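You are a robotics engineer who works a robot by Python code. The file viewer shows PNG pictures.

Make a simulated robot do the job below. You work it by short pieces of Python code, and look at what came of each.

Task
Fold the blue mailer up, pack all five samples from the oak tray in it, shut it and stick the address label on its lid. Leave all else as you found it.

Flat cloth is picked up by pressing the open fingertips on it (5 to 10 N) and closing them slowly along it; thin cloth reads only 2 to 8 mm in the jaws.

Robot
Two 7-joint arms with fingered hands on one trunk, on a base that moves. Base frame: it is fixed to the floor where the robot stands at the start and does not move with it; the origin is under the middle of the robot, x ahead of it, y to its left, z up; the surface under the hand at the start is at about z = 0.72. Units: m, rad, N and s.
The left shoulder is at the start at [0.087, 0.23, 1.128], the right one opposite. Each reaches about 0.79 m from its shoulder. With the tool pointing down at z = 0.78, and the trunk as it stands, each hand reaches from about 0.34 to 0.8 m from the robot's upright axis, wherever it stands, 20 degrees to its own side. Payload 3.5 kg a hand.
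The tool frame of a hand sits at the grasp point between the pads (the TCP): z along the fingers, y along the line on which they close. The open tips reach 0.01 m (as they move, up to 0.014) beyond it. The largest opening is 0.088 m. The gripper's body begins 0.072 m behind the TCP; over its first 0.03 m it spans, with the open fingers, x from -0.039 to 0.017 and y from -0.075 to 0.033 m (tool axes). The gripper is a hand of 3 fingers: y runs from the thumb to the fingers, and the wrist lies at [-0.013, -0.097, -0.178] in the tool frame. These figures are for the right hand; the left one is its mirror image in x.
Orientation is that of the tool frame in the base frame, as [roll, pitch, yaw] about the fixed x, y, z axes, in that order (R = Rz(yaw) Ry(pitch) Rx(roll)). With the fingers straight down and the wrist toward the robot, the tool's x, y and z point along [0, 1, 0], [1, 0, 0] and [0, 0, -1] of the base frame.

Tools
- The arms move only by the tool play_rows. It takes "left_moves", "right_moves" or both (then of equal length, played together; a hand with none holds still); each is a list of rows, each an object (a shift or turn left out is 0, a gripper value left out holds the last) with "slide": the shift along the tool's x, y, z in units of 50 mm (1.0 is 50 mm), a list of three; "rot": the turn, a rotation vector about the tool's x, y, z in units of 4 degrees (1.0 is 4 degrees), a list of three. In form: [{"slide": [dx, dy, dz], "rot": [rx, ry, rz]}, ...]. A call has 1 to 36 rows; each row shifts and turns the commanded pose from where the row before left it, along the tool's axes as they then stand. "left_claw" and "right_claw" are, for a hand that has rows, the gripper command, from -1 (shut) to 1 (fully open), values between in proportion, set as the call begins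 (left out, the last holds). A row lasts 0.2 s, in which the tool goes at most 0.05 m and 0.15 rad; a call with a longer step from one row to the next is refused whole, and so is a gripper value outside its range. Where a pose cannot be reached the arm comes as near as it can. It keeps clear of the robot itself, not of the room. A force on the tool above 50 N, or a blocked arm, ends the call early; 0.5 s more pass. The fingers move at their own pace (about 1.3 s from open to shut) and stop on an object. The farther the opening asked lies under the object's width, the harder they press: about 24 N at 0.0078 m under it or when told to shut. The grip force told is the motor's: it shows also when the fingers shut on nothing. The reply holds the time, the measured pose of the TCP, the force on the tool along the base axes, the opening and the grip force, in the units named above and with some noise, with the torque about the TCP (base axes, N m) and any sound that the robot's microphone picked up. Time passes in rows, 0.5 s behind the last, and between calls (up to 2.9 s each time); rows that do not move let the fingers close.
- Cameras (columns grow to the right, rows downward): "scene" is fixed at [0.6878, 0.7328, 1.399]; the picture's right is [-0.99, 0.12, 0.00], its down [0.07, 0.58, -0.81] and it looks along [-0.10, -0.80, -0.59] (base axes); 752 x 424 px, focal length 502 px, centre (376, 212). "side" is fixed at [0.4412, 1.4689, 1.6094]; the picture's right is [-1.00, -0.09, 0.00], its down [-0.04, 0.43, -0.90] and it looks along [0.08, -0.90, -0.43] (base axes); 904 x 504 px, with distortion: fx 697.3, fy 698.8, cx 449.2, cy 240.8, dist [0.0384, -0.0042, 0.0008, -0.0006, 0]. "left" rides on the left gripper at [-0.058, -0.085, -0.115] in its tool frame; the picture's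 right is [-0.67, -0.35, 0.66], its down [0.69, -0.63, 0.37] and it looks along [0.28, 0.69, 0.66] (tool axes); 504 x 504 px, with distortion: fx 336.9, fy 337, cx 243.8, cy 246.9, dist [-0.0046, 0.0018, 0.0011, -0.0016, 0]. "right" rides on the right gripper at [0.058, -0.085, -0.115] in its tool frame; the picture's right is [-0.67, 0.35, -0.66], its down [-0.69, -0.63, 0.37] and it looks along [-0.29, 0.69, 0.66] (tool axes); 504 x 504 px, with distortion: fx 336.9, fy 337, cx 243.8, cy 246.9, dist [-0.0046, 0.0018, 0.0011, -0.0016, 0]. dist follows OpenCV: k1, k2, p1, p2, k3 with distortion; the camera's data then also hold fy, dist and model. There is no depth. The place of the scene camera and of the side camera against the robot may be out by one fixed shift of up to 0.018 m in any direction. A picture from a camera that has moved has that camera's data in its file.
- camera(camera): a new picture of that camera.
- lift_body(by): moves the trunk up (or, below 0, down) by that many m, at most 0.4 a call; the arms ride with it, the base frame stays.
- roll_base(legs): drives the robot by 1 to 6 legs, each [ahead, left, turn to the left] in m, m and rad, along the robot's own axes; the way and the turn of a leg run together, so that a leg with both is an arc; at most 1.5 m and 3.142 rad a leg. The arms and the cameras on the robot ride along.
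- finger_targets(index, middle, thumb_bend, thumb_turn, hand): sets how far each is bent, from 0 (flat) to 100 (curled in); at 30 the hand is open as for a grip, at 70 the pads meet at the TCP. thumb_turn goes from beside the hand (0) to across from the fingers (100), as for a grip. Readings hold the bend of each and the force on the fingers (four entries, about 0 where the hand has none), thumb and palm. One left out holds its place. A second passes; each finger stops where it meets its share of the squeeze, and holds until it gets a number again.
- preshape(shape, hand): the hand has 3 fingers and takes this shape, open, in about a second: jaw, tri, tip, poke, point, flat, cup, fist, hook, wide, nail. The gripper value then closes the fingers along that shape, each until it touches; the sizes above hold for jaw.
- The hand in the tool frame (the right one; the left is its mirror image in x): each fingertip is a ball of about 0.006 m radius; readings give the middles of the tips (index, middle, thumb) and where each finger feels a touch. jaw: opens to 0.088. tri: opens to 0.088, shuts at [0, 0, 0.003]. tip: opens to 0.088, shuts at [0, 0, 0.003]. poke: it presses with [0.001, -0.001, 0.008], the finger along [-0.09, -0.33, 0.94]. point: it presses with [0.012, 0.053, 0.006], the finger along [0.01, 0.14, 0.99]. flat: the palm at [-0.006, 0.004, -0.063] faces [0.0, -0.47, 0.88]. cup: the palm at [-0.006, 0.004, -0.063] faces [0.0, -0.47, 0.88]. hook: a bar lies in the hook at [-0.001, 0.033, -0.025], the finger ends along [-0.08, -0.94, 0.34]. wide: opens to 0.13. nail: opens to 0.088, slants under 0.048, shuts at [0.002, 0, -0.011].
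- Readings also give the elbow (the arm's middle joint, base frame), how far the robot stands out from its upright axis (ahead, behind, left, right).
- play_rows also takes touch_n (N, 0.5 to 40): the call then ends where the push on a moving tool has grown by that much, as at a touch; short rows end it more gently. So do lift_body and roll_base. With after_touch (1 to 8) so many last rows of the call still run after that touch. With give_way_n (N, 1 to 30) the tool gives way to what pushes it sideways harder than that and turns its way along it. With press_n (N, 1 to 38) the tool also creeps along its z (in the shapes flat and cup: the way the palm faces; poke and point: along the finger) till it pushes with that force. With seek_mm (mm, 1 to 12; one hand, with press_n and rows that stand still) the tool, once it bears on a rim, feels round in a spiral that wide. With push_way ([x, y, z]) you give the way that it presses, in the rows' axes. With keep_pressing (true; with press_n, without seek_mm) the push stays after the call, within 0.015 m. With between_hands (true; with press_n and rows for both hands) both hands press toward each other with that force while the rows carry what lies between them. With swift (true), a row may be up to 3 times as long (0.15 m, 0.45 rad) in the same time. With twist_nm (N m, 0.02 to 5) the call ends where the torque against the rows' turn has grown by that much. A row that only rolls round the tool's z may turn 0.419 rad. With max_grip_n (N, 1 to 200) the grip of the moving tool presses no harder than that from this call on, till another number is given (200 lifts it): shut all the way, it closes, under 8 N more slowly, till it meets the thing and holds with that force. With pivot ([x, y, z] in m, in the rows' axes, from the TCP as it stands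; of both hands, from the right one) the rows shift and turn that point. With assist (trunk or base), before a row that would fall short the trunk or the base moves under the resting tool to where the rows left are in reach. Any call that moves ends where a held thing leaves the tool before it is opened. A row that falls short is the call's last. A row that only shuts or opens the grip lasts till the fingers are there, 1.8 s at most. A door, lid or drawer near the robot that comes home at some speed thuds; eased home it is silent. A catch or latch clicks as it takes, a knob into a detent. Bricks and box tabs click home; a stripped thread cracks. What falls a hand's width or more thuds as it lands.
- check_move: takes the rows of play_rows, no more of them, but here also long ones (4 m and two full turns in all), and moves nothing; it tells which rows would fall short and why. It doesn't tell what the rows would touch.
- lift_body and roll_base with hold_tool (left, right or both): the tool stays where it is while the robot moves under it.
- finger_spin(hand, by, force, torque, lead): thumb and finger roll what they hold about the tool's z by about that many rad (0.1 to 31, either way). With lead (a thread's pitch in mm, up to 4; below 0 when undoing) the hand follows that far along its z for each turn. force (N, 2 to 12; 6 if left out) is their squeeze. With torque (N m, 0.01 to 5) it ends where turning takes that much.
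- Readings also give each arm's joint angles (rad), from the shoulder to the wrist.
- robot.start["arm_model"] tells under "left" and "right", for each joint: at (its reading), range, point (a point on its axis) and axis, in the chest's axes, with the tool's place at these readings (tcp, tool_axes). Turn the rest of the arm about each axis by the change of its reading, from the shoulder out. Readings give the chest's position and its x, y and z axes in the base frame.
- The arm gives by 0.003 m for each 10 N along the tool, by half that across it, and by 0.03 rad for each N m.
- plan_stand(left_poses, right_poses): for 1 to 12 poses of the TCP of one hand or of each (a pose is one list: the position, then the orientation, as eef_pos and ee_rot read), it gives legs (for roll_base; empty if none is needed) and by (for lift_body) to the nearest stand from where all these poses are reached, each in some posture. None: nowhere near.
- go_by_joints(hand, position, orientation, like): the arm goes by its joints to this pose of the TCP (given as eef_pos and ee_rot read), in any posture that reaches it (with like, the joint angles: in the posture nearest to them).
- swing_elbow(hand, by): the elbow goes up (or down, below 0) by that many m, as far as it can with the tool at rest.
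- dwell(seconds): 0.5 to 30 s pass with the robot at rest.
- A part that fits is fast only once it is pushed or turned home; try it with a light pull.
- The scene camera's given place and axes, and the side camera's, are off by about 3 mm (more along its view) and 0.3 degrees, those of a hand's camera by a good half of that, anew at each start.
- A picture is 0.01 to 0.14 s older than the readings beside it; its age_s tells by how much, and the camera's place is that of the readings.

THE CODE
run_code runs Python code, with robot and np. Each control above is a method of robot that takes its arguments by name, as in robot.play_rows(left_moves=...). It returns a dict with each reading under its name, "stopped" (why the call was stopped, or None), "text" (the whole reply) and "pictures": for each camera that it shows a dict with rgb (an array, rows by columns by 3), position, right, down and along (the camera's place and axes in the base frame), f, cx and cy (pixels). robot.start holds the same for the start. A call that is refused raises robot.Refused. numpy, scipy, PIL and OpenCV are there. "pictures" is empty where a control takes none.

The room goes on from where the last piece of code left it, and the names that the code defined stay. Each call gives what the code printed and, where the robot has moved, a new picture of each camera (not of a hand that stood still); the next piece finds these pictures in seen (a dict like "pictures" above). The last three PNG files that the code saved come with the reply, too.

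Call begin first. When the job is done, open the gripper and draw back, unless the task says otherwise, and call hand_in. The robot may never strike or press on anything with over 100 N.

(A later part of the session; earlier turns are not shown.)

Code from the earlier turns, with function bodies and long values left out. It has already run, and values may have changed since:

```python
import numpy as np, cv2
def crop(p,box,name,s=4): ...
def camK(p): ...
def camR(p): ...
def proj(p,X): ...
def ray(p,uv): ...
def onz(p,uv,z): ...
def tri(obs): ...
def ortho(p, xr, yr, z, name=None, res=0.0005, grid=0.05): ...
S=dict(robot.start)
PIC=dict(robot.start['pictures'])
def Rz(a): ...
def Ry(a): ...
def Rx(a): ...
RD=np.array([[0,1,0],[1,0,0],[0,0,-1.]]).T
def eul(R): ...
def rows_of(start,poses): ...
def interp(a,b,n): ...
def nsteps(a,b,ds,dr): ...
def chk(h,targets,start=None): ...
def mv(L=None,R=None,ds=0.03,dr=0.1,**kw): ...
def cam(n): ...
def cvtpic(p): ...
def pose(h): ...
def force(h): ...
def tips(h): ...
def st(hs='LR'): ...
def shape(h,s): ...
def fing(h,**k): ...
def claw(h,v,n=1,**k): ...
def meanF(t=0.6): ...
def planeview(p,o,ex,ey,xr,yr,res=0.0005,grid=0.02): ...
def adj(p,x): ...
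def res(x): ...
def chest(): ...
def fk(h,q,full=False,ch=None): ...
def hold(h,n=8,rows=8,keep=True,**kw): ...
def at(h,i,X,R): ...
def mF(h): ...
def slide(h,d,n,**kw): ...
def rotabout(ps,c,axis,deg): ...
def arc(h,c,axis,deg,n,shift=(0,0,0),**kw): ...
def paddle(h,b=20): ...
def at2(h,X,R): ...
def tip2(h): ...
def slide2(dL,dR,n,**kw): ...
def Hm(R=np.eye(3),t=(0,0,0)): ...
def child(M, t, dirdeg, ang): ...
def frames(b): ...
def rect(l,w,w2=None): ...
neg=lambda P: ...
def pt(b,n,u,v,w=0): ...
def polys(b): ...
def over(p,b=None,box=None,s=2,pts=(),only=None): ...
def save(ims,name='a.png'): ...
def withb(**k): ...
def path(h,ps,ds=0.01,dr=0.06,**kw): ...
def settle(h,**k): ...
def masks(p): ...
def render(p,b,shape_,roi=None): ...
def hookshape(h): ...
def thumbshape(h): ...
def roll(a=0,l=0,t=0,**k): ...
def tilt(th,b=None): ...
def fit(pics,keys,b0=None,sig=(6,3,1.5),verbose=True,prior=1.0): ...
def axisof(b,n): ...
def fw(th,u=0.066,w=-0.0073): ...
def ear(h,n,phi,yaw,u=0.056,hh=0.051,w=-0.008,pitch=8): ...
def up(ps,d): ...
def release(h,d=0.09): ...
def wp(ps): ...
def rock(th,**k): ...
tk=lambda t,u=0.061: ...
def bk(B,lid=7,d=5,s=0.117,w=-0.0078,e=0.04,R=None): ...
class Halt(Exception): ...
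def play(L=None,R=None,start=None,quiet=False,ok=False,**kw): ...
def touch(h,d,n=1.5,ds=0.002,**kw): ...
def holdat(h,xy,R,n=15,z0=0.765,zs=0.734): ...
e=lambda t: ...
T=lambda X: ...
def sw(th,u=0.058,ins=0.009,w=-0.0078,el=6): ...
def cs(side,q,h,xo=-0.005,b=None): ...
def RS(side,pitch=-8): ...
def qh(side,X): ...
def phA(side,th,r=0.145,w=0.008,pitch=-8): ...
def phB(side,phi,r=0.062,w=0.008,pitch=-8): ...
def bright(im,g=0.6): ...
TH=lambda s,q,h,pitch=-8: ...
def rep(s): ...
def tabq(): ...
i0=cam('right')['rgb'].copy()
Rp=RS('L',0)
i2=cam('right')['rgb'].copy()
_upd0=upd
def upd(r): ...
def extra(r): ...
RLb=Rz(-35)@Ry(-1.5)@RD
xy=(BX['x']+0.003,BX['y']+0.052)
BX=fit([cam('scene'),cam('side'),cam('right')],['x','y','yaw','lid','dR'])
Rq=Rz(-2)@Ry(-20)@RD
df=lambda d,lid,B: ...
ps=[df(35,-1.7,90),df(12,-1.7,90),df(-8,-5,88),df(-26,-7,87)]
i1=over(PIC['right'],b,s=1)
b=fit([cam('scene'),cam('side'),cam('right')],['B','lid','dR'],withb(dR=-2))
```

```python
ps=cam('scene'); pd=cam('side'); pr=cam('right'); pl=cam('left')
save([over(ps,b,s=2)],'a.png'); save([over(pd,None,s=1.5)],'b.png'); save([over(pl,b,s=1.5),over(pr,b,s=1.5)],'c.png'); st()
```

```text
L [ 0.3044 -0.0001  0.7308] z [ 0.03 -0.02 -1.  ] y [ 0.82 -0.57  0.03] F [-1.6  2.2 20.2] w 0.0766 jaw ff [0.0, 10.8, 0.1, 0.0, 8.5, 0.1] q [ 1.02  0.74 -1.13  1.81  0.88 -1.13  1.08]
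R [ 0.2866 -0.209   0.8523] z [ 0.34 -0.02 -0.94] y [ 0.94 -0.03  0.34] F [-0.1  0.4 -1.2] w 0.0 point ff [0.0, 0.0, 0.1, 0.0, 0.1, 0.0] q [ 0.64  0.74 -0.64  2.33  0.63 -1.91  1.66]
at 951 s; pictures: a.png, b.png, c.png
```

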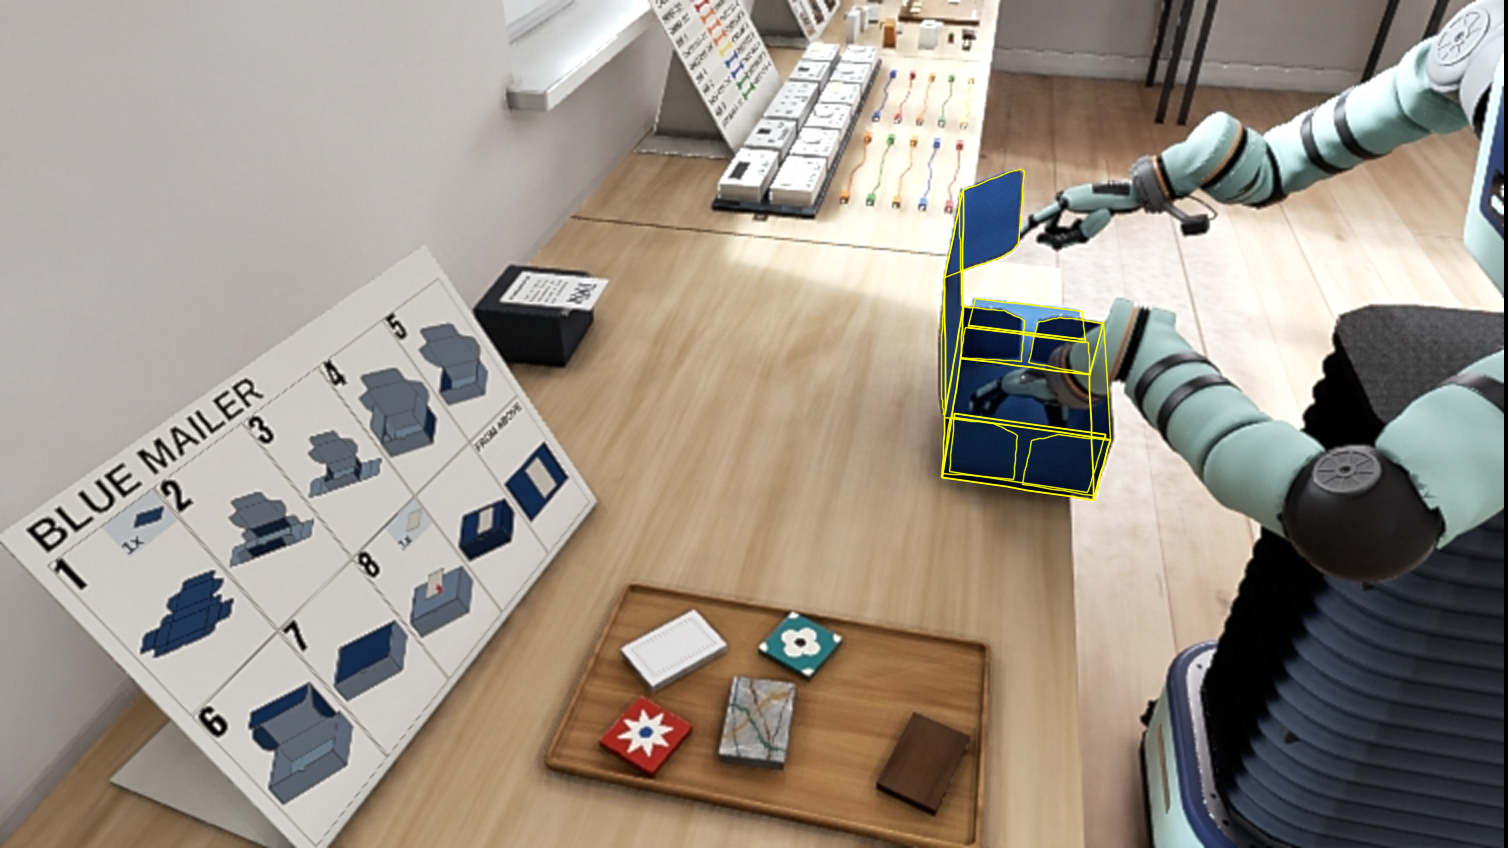

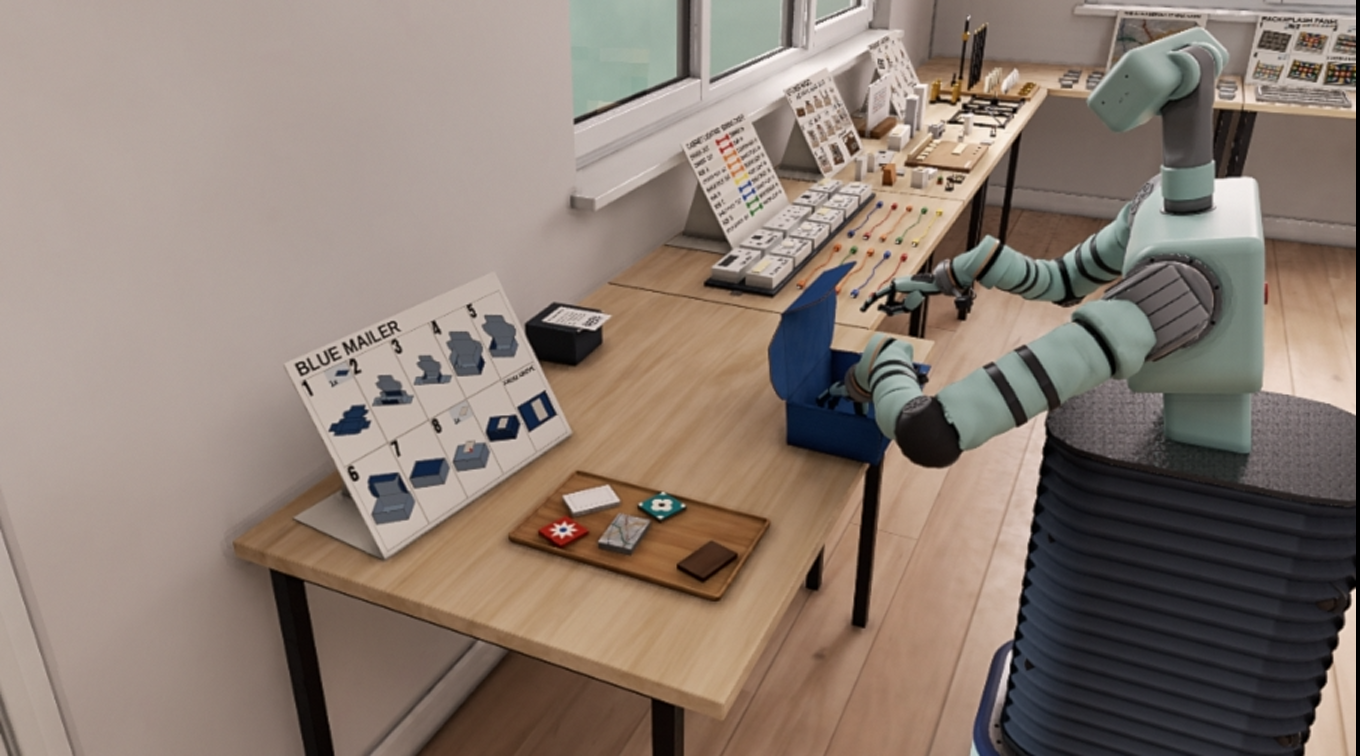

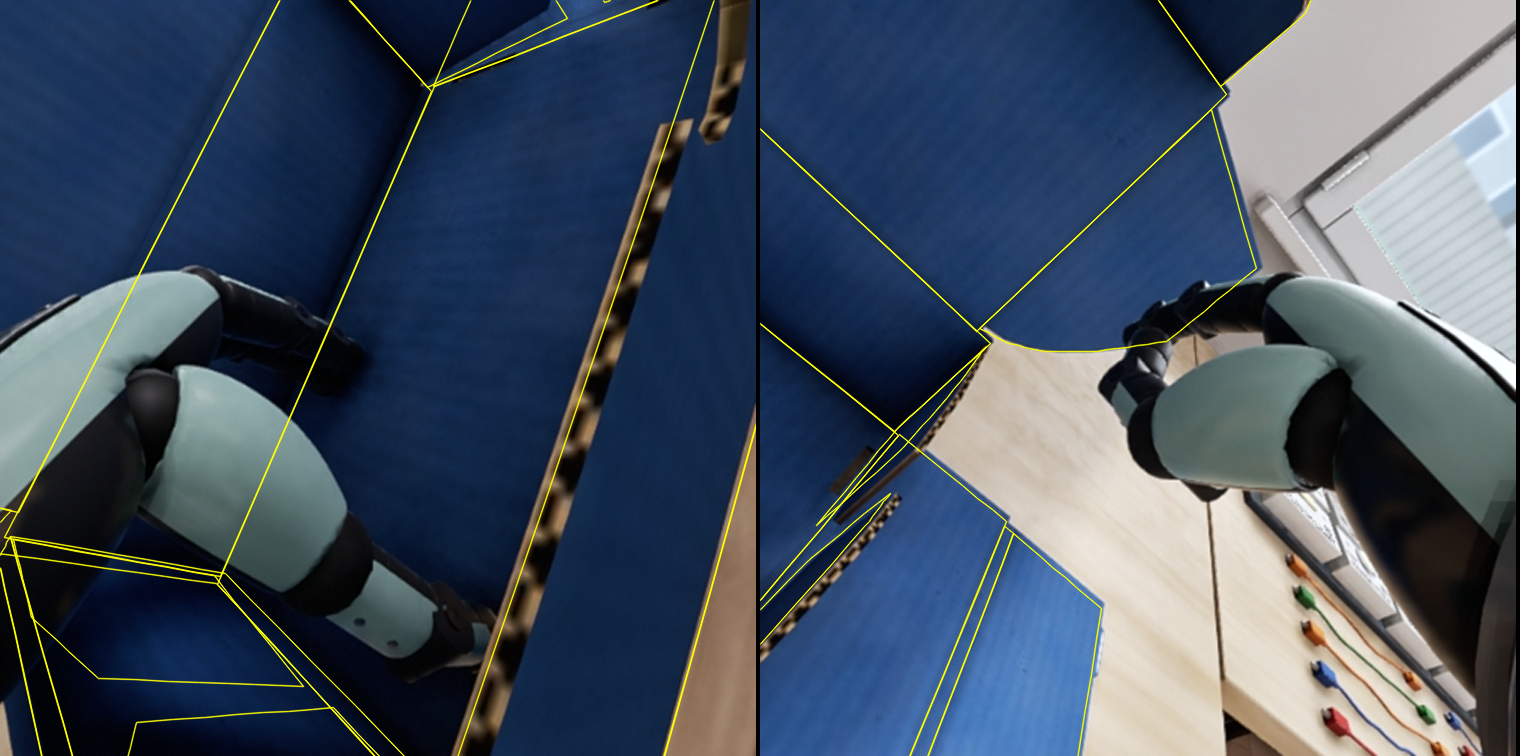

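```python
BX.update(b)
import linecache
print(cs.__code__.co_filename, TH.__code__.co_filename, thumbshape.__code__.co_filename, tabq.__code__.co_filename)
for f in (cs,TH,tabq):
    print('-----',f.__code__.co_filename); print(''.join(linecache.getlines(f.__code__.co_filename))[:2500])
```

```text
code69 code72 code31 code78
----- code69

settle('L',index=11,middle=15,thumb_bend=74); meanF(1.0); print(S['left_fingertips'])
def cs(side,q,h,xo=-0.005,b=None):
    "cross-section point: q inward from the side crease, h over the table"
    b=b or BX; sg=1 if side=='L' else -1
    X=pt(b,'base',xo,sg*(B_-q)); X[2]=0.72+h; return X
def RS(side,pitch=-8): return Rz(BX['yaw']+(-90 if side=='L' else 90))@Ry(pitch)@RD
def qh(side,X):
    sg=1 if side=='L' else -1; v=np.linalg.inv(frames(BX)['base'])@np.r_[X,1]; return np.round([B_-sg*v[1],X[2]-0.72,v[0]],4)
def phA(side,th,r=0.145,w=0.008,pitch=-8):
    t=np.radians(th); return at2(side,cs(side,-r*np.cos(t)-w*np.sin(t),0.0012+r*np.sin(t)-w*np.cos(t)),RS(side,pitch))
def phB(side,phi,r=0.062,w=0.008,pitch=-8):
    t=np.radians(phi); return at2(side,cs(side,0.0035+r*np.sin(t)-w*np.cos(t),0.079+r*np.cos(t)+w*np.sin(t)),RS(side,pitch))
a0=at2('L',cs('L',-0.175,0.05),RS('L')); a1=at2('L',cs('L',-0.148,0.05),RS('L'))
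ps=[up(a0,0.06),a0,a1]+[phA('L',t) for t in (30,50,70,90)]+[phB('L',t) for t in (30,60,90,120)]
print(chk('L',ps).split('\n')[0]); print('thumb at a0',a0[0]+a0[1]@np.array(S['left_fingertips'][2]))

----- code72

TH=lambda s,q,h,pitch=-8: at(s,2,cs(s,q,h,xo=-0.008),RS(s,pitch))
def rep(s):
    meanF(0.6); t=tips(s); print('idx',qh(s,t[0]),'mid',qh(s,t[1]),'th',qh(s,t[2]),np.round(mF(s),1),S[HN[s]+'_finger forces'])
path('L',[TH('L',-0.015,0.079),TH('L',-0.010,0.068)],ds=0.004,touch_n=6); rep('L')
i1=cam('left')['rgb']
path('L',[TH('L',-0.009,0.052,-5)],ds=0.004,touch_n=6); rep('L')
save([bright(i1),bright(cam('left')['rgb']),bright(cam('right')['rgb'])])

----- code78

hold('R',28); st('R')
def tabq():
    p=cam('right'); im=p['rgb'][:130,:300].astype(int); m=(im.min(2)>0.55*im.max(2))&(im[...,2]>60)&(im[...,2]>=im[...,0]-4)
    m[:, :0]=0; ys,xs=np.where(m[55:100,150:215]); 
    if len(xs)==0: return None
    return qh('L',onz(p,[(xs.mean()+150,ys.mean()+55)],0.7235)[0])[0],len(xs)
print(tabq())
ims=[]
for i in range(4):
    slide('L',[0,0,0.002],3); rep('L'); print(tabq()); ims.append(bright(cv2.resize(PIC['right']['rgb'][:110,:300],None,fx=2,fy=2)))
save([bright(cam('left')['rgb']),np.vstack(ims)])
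at 951 s; pictures: none, as the robot has not moved
```

```python
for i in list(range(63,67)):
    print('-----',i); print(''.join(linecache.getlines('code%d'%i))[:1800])
print(pt(BX,'R2',0.04,-0.072),pt(BX,'R2',0.07,-0.072),pt(BX,'R2',0.0,-0.072))
```

```text
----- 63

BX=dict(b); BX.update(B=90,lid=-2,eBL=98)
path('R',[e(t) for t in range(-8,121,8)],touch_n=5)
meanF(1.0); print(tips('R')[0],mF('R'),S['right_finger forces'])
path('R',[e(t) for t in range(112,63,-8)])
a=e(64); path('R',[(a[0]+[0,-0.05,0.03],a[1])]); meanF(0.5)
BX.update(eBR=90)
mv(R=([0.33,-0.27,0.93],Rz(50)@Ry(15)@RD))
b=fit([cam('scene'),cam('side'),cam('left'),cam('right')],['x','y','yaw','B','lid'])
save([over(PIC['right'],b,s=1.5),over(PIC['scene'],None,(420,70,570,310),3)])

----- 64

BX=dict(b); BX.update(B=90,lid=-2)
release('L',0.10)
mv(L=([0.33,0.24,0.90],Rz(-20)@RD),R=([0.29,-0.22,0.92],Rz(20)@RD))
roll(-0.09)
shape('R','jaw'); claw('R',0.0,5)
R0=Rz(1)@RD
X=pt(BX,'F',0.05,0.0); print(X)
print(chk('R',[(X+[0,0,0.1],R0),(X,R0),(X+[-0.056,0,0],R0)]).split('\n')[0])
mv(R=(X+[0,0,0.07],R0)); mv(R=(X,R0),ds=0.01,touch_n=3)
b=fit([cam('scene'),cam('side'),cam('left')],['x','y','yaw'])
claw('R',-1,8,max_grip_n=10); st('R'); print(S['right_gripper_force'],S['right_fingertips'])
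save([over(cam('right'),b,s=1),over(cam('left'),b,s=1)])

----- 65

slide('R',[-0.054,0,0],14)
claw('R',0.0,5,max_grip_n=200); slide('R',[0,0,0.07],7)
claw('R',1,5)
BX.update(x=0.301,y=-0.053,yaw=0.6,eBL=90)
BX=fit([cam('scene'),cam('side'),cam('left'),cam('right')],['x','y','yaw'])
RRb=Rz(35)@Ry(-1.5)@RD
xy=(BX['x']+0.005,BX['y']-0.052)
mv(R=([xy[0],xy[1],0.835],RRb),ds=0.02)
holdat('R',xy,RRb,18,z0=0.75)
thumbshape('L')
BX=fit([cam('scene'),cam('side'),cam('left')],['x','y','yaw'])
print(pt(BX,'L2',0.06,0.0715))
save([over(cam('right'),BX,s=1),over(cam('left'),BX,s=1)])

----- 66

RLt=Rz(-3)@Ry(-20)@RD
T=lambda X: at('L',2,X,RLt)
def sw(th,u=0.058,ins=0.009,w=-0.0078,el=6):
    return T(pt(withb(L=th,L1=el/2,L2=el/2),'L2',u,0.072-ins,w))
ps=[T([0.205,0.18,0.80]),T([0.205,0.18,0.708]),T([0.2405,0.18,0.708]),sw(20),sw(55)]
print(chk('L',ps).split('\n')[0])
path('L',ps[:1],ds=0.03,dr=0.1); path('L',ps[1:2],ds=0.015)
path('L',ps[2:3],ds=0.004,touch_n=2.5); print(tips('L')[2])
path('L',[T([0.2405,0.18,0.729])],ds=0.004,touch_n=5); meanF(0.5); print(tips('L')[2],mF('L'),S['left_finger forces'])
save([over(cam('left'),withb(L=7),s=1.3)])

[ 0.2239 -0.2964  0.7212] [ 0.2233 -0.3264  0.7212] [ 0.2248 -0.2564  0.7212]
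at 951 s; pictures: none, as the robot has not moved
```

```python
mv(R=([0.22,-0.29,0.87],Rz(3)@Ry(-10)@RD),ds=0.02)
thumbshape('R'); print(S['right_fingertips'])
RRt=Rz(2)@Ry(-20)@RD
T=lambda X: at('R',2,X,RRt)
def sw(th,u=0.058,ins=0.010,w=-0.0078,el=6):
    return T(pt(withb(R=th,R1=el/2,R2=el/2),'R2',u,-0.072+ins,w))
ps=[T([0.197,-0.305,0.80]),T([0.197,-0.305,0.708]),T([0.235,-0.305,0.708]),sw(20),sw(55)]
print(chk('R',ps).split('\n')[0])
path('R',ps[:1],ds=0.03,dr=0.1); path('R',ps[1:2],ds=0.015,touch_n=5)
path('R',ps[2:3],ds=0.004,touch_n=2.5); print(tips('R')[2])
path('R',[T([0.235,-0.305,0.729])],ds=0.004,touch_n=5); meanF(0.5); print(tips('R')[2],mF('R'),S['right_finger forces'])
save([over(cam('right'),withb(R=5),s=1.3)])
```

```text
>> right hand out of reach, approached as far as the arm can: row 6 (row 6: joint 4 at its end (1 is at the shoulder); short by 0.01 m and 0.017 rad)
R [ 0.2255 -0.2847  0.868 ] z [ 0.19  0.01 -0.98] y [0.98 0.04 0.19] F [ 0.2 -0.5  0. ] w 0.0 point ff [0.0, 0.1, 0.1, 0.0, 0.1, 0.1] q [ 0.31  0.38 -0.    2.52  0.99 -2.15  1.08]
Traceback (most recent call last):
  File "code91", line 1, in <module>
    mv(R=([0.22,-0.29,0.87],Rz(3)@Ry(-10)@RD),ds=0.02)
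    ~~^^^^^^^^^^^^^^^^^^^^^^^^^^^^^^^^^^^^^^^^^^^^^^^^
  File "code4", line 27, in mv
    return play(**{h:interp(pose(h),t,n) for h,t in T.items()},**kw)
  File "code59", line 16, in play
    if not ok: st(''.join(h for h,ps in (('L',L),('R',R)) if ps is not None)); raise Halt('halted')
                                                                               ^^^^^^^^^^^^^^^^^^^^
Halt: halted
at 955 s; pictures: scene, right, side
```

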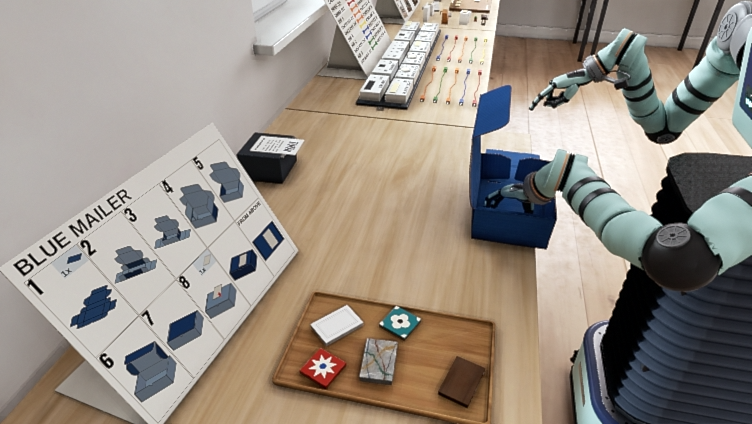

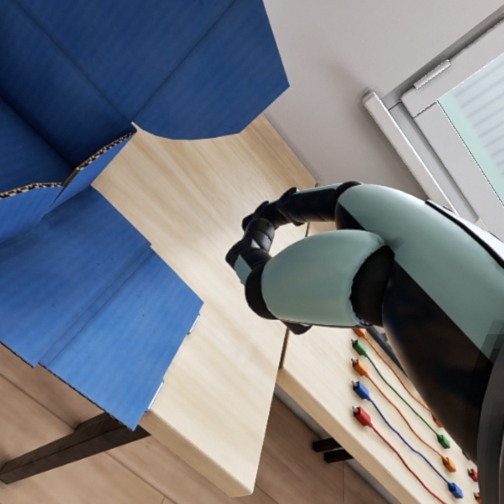

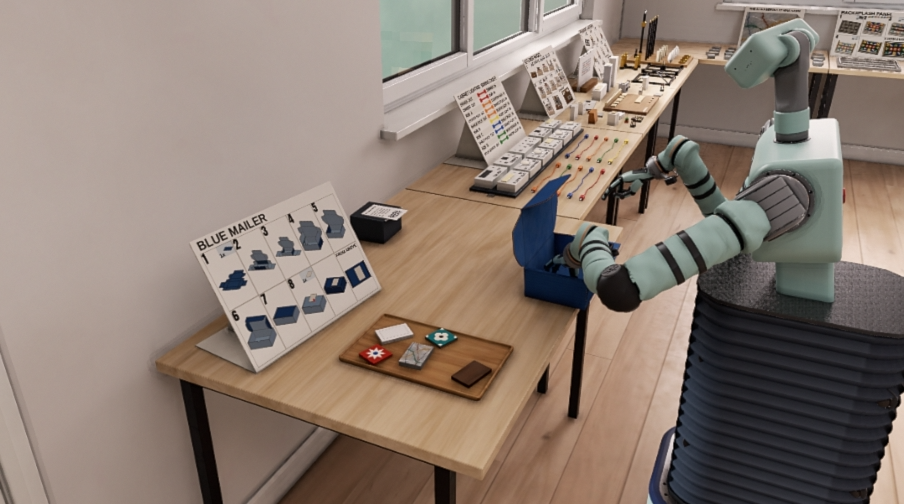

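```python
thumbshape('R'); print(S['right_fingertips'])
RRt=Rz(2)@Ry(-20)@RD
T=lambda X: at('R',2,X,RRt)
def sw(th,u=0.058,ins=0.010,w=-0.0078,el=6):
    return T(pt(withb(R=th,R1=el/2,R2=el/2),'R2',u,-0.072+ins,w))
ps=[T([0.205,-0.305,0.78]),T([0.203,-0.305,0.708]),T([0.235,-0.305,0.708]),sw(20),sw(40),sw(55)]
print(chk('R',ps).split('\n')[0])
print([np.round(q[0],3) for q in ps])
```

```text
R [[0.0098, 0.0826, -0.021], [-0.009, 0.0855, -0.0133], [0.0007, -0.0267, -0.0113]] [0.0, 4.0, 38.0, 100.0]
[[0.0098, 0.0826, -0.021], [-0.009, 0.0855, -0.0133], [0.0007, -0.0267, -0.0113]]
every row is in reach
[array([ 0.234, -0.305,  0.779]), array([ 0.232, -0.305,  0.707]), array([ 0.264, -0.305,  0.707]), array([ 0.263, -0.307,  0.768]), array([ 0.263, -0.282,  0.811]), array([ 0.264, -0.255,  0.836])]
at 965 s; pictures: scene, right, side
```

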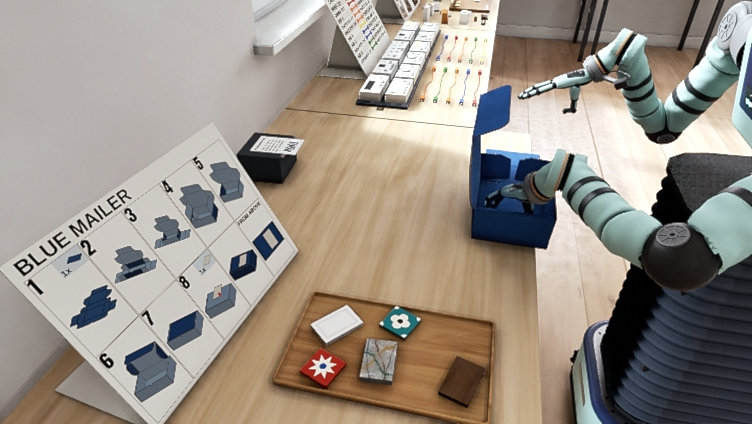

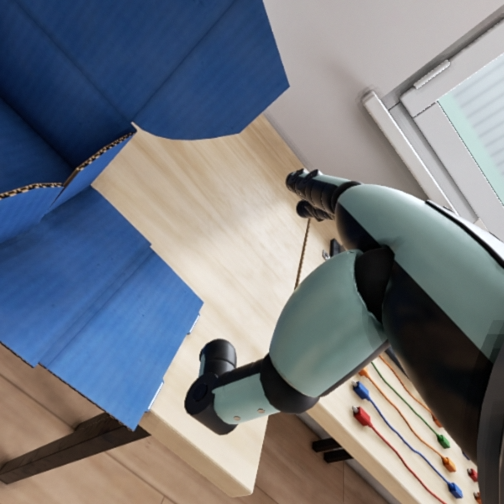

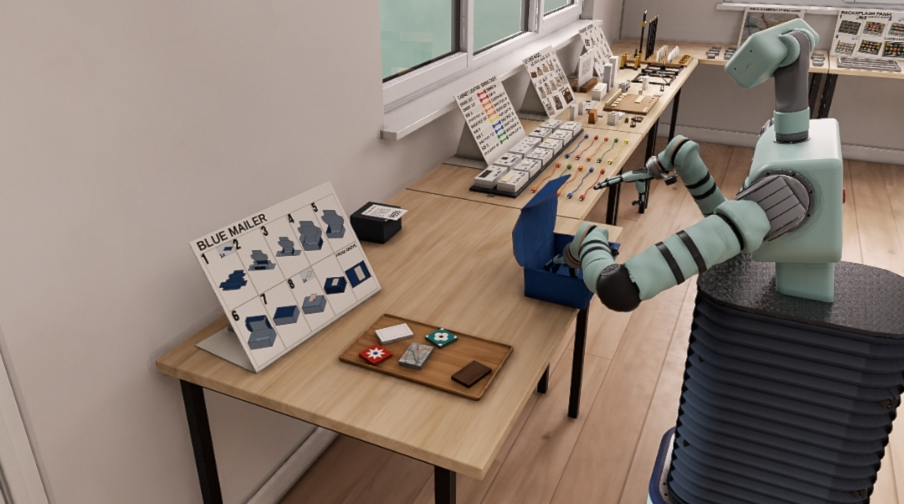

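```python
path('R',ps[:1],ds=0.02,dr=0.1); path('R',ps[1:2],ds=0.012,touch_n=5)
path('R',ps[2:3],ds=0.004,touch_n=2.5); print(tips('R')[2])
path('R',[T([0.235,-0.305,0.729])],ds=0.004,touch_n=5); meanF(0.5); print(tips('R')[2],mF('R'),S['right_finger forces'])
save([over(cam('right'),withb(R=5),s=1.3)])
```

```text
[ 0.2345 -0.305   0.7077]
[ 0.235  -0.3043  0.7284] [-0.2535 -0.1226 -0.32  ] [0.0, 0.1, 0.1, 0.1, 0.5, 0.0]
at 976 s; pictures: scene, right, side, a.png
```

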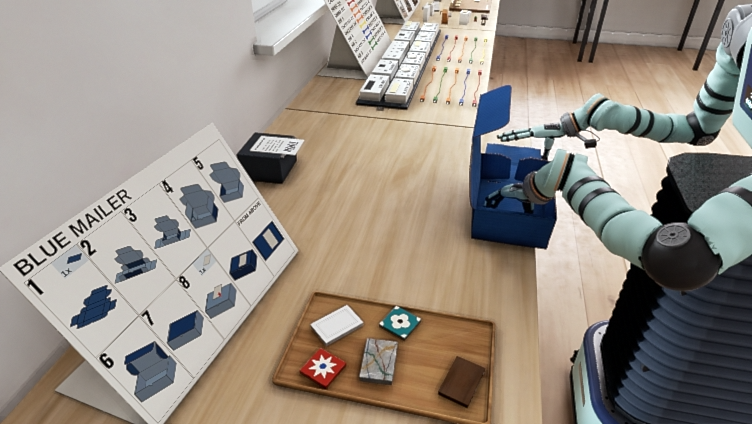

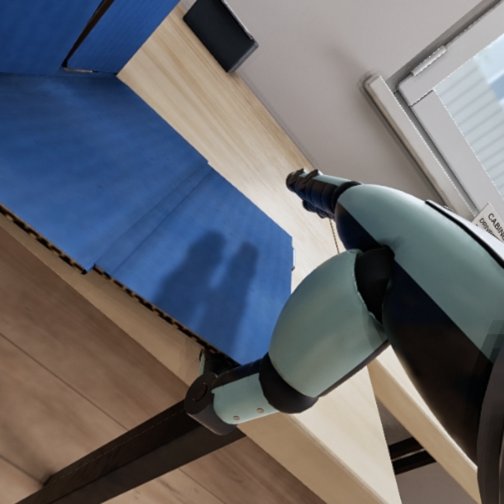

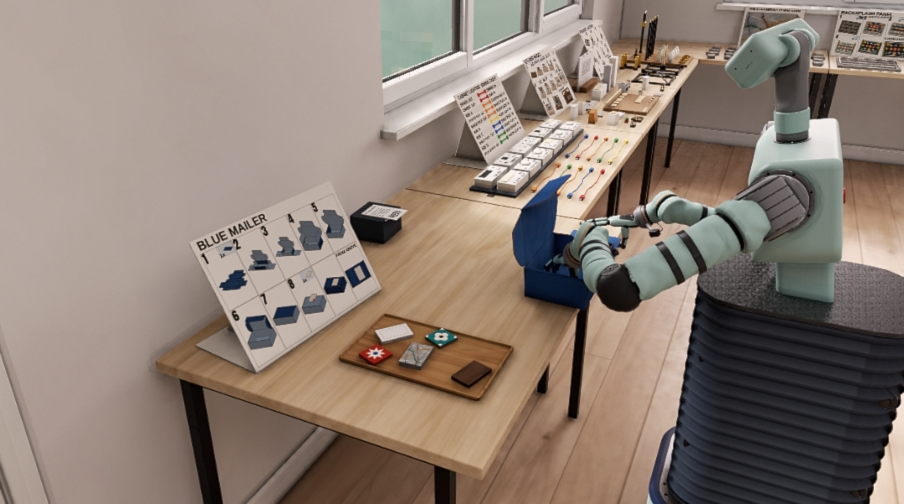

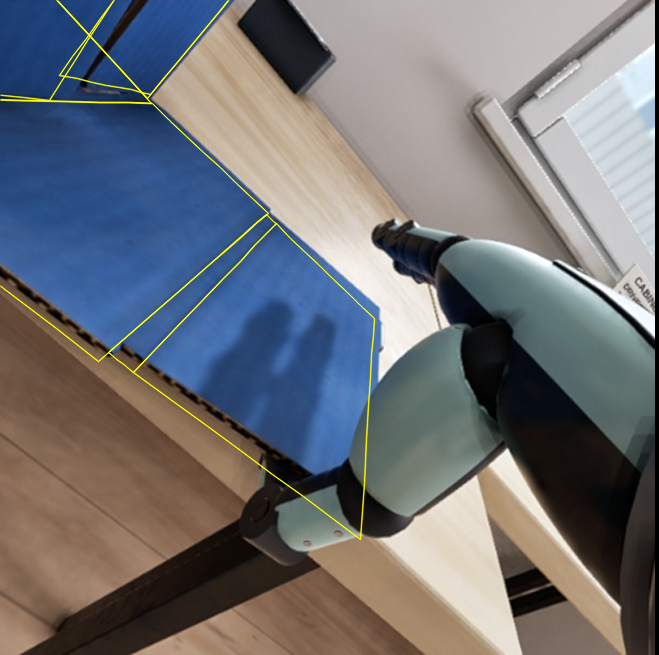

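```python
path('R',[T([0.237,-0.306,0.734]),sw(9,u=0.052,ins=0.013),sw(13,ins=0.013)]+[sw(t,ins=0.013) for t in range(18,59,5)],ds=0.008,touch_n=5)
meanF(0.8); print(tips('R')[2],mF('R'),S['right_finger forces'])
b=fit([cam('scene'),cam('side'),cam('right')],['x','y','yaw','R','R1'],withb(R=58,R1=3,R2=3))
i1=over(PIC['right'],b,s=1)
path('R',[sw(t,el=0,ins=0.013) for t in range(55,14,-8)]); meanF(0.5); print(mF('R'),S['right_finger forces'])
slide('R',[-0.03,0,0],6)
b=fit([cam('scene'),cam('side'),cam('right')],['x','y','yaw','R','R1'],withb(R=28,R1=0,R2=0))
save([i1,over(PIC['scene'],b,(420,70,620,310),2),over(PIC['right'],b,s=1)])
```

```text
[ 0.2352 -0.2494  0.8436] [ 0.544 -0.57  -0.71 ] [0.0, 0.0, 0.0, 0.0, 0.7, 0.1]
fit 659 {'x': 0.3019, 'y': -0.0521, 'yaw': -1.0, 'R': 54.7, 'R1': 10.9}
[-0.1399  0.0349  0.03  ] [0.1, 0.0, 0.0, 0.1, 0.0, 0.1]
fit 419 {'x': 0.303, 'y': -0.0526, 'yaw': -0.3, 'R': 25.6, 'R1': -1.6}
at 992 s; pictures: scene, right, side, a.png
```

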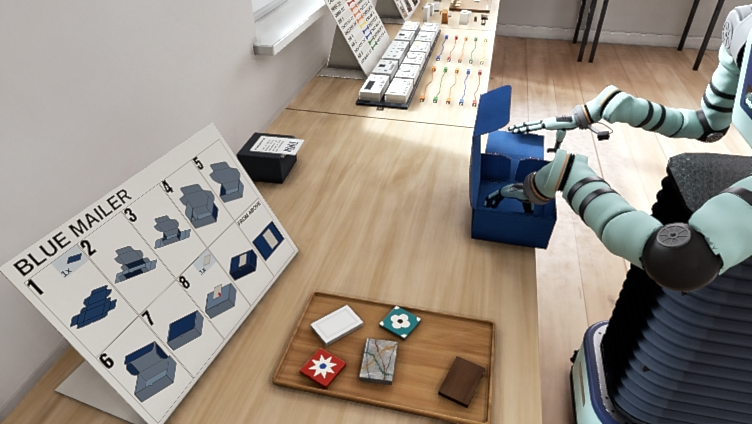

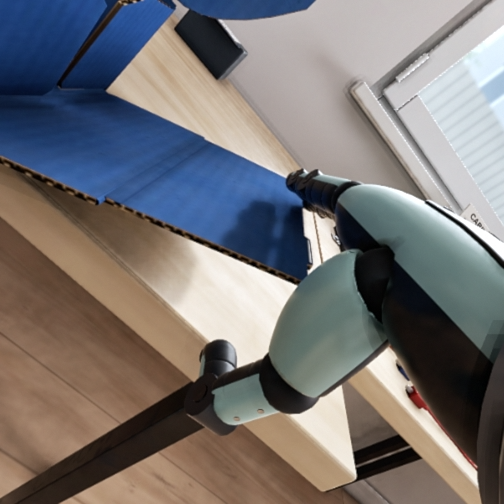

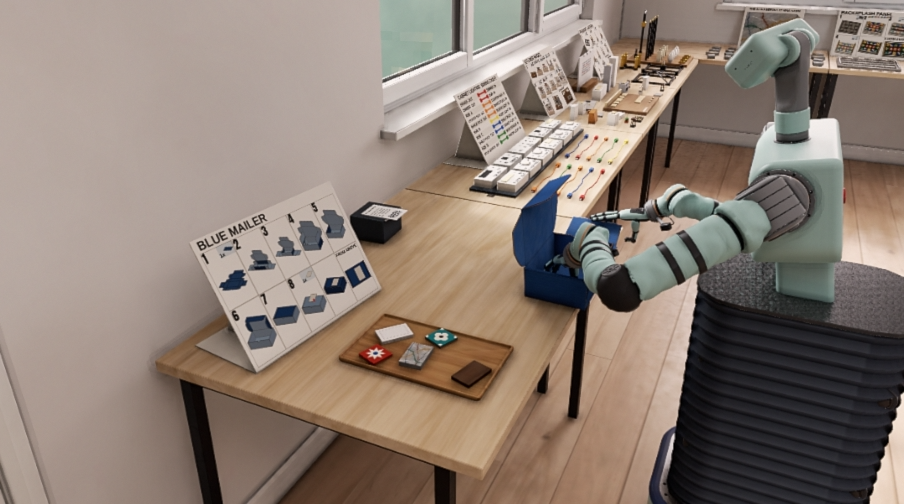

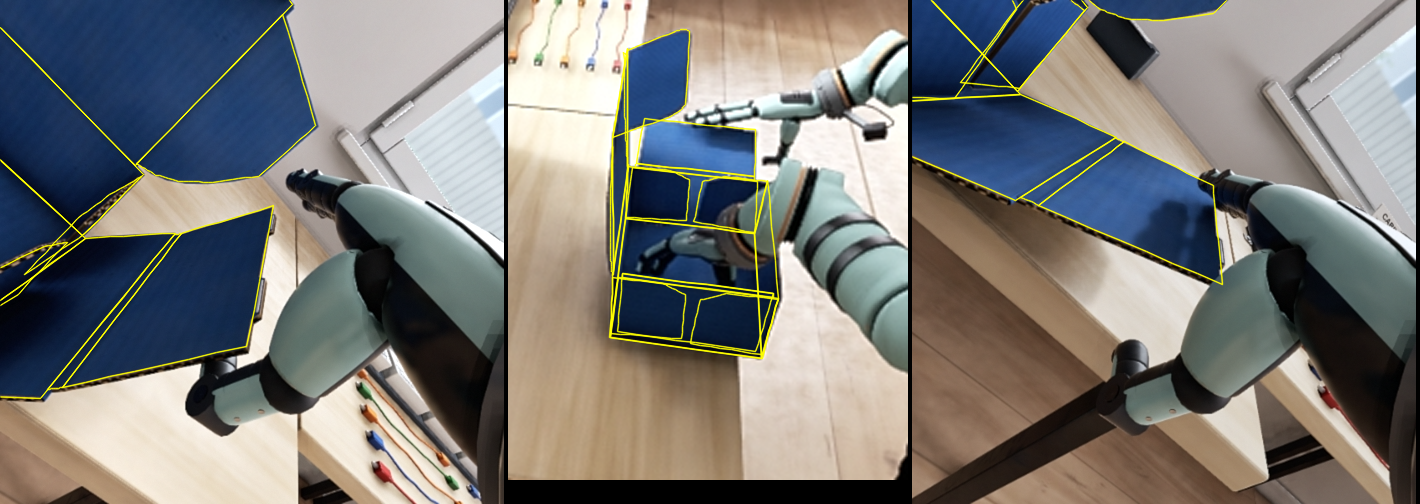

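```python
BX.update(x=0.3022,y=-0.0522,yaw=-0.8,R=25,R1=0,R2=0)
p,R=pose('R'); 
w=[(p+[-0.005,-0.05,0.04],R),(np.array([0.255,-0.385,0.87]),Rz(45)@RD),(np.array([0.295,-0.405,0.87]),Rz(90)@RD)]
print(chk('R',w).split('\n')[0])
mv(R=w[0],ds=0.015); mv(R=w[1]); mv(R=w[2]); print(S['right_elbow'])
shape('R','jaw'); settle('R',index=11,middle=15,thumb_bend=74); meanF(1.0); print(S['right_fingertips'])
a0=at2('R',cs('R',-0.175,0.05),RS('R')); a1=at2('R',cs('R',-0.148,0.05),RS('R'))
ps=[up(a0,0.06),a0,a1]+[phA('R',t) for t in (30,50,70,90)]+[phB('R',t) for t in (30,60,90,120)]
print(chk('R',ps).split('\n')[0]); print('thumb at a0',a0[0]+a0[1]@np.array(S['right_fingertips'][2]))
```

```text
every row is in reach
[-0.1591, -0.5165, 0.9999]
R [[0.0084, 0.0709, -0.0097], [-0.0096, 0.0707, -0.0018], [0.006, -0.0006, 0.0007]] [10.0, 15.0, 73.0, 98.0]
[[0.0084, 0.0709, -0.0097], [-0.0096, 0.0707, -0.0018], [0.006, -0.0006, 0.0007]]
every row is in reach
thumb at a0 [ 0.2855 -0.4183  0.7537]
at 1005 s; pictures: scene, right, side
```

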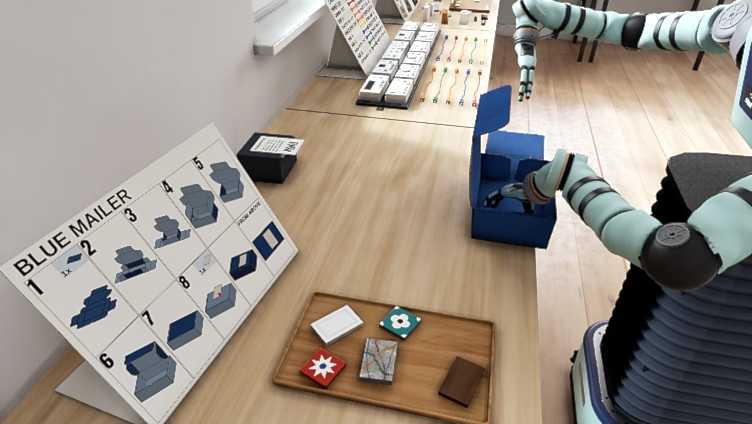

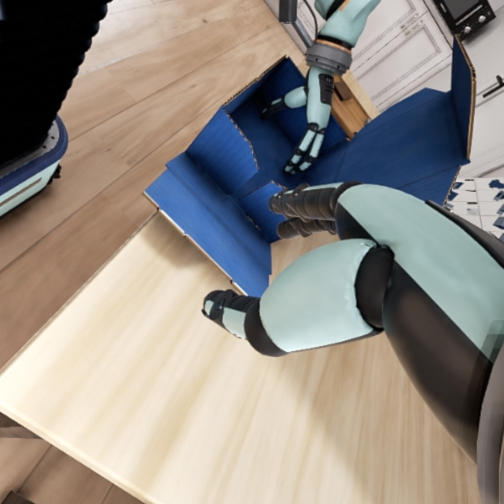

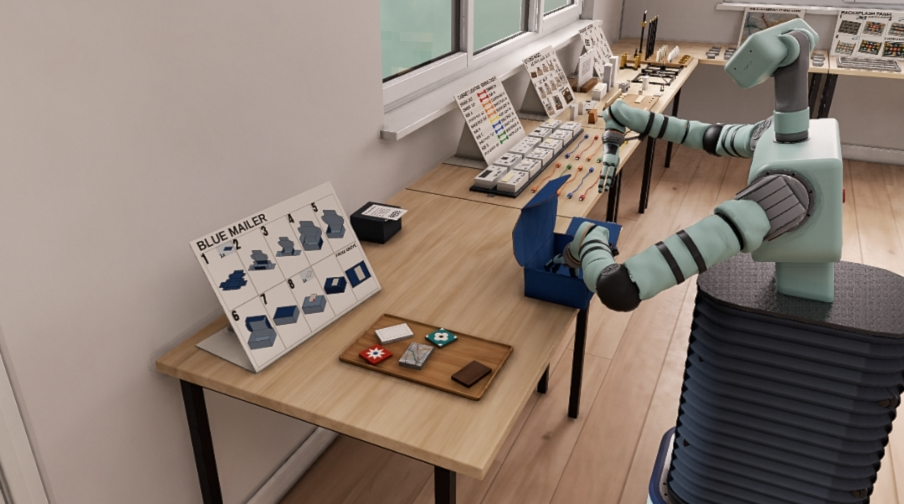

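```python
path('R',[up(a0,0.06)],ds=0.02); path('R',[a0],ds=0.012,touch_n=5); path('R',[a1],ds=0.006,touch_n=4)
path('R',[phA('R',t,r=np.interp(t,[25,45],[0.152,0.145])) for t in range(26,82,6)],touch_n=4)
meanF(0.6); print(qh('R',tip2('R')),mF('R'),S['right_finger forces'])
b=fit([cam('scene'),cam('side'),cam('right')],['x','y','yaw','R','R1'],withb(R=76,R1=4,R2=4))
save([bright(over(PIC['right'],b,s=1)),bright(over(cam('left'),None,s=1)),over(PIC['scene'],b,(420,70,620,310),2)])
```

```text
[-0.0337  0.1469 -0.0057] [-0.5047 -0.6374 -0.02  ] [0.6, 0.0, 0.1, 0.0, 0.0, 0.0]
fit 907 {'x': 0.3019, 'y': -0.0493, 'yaw': -0.8, 'R': 76.1, 'R1': 11.0}
at 1022 s; pictures: scene, right, side, a.png
```

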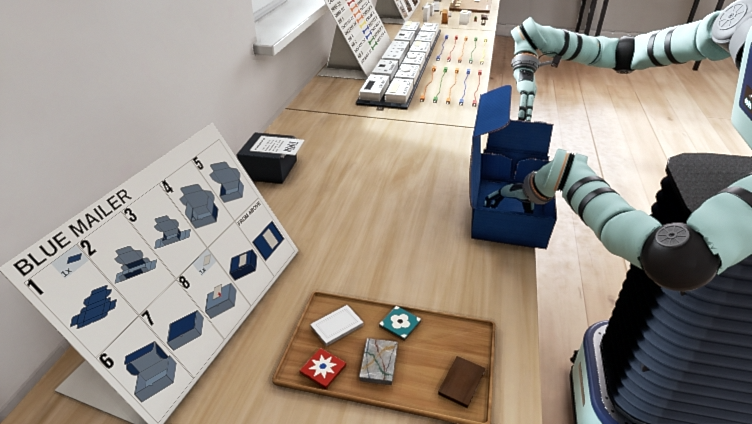

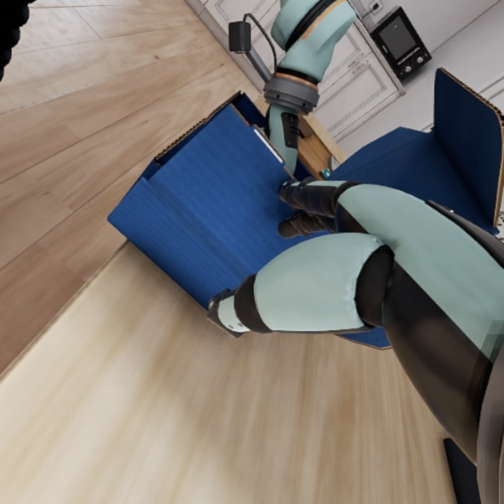

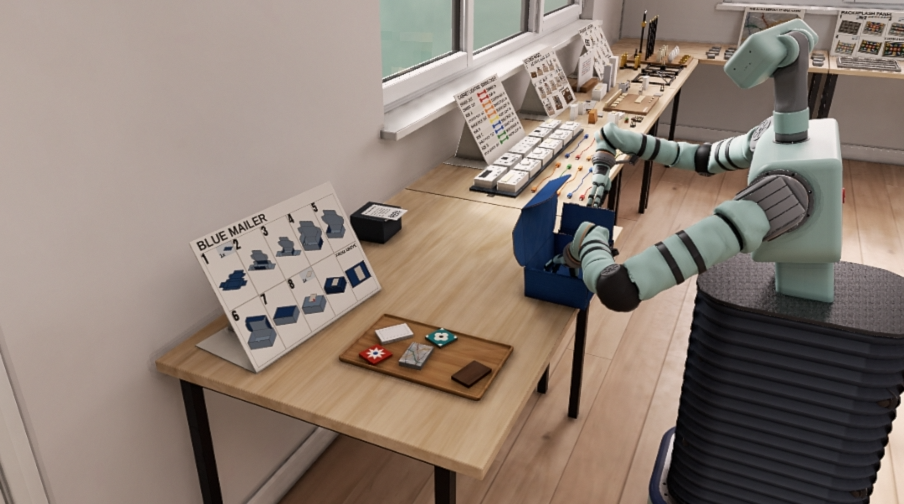

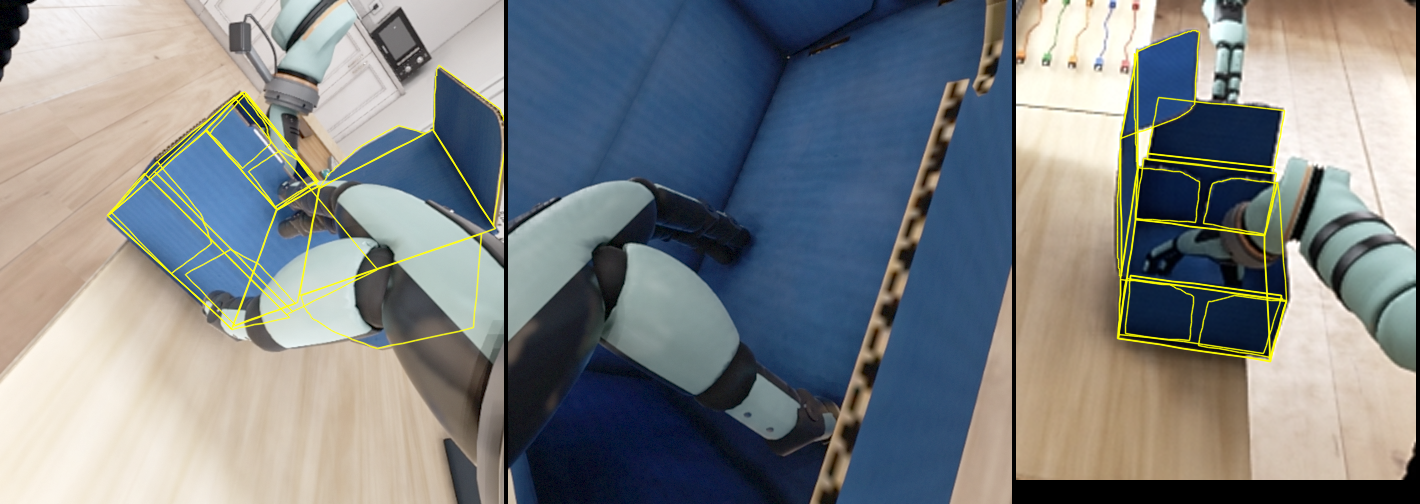

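```python
BX['y']=-0.051
path('R',[phA('R',85,r=0.142)]+[phB('R',t,r=0.060) for t in (0,8,16,24,30)],ds=0.006,touch_n=5)
meanF(0.6); print(qh('R',tip2('R')),mF('R'),S['right_finger forces'])
i1=cam('right')['rgb']
path('R',[phB('R',t,r=0.060) for t in (38,46,54,62)],ds=0.006,touch_n=5)
meanF(0.6); print(qh('R',tip2('R')),mF('R'),S['right_finger forces'],qh('R',tips('R')[2]))
bb=withb(R=90,R1=31,R2=31)
save([bright(i1),bright(over(cam('right'),bb,s=1,only=['R','R1','R2'])),bright(cam('left')['rgb'])])
```

```text
[ 0.0277  0.1343 -0.002 ] [-0.4678 -1.304   1.61  ] [0.1, 2.3, 0.0, 0.0, 0.0, 0.1]
[ 0.0528  0.1169 -0.0113] [ 0.0711 -1.3554  1.83  ] [0.1, 2.1, 0.0, 0.0, 0.0, 0.0] [-0.0186  0.0949 -0.0099]
at 1031 s; pictures: scene, right, side, a.png
```

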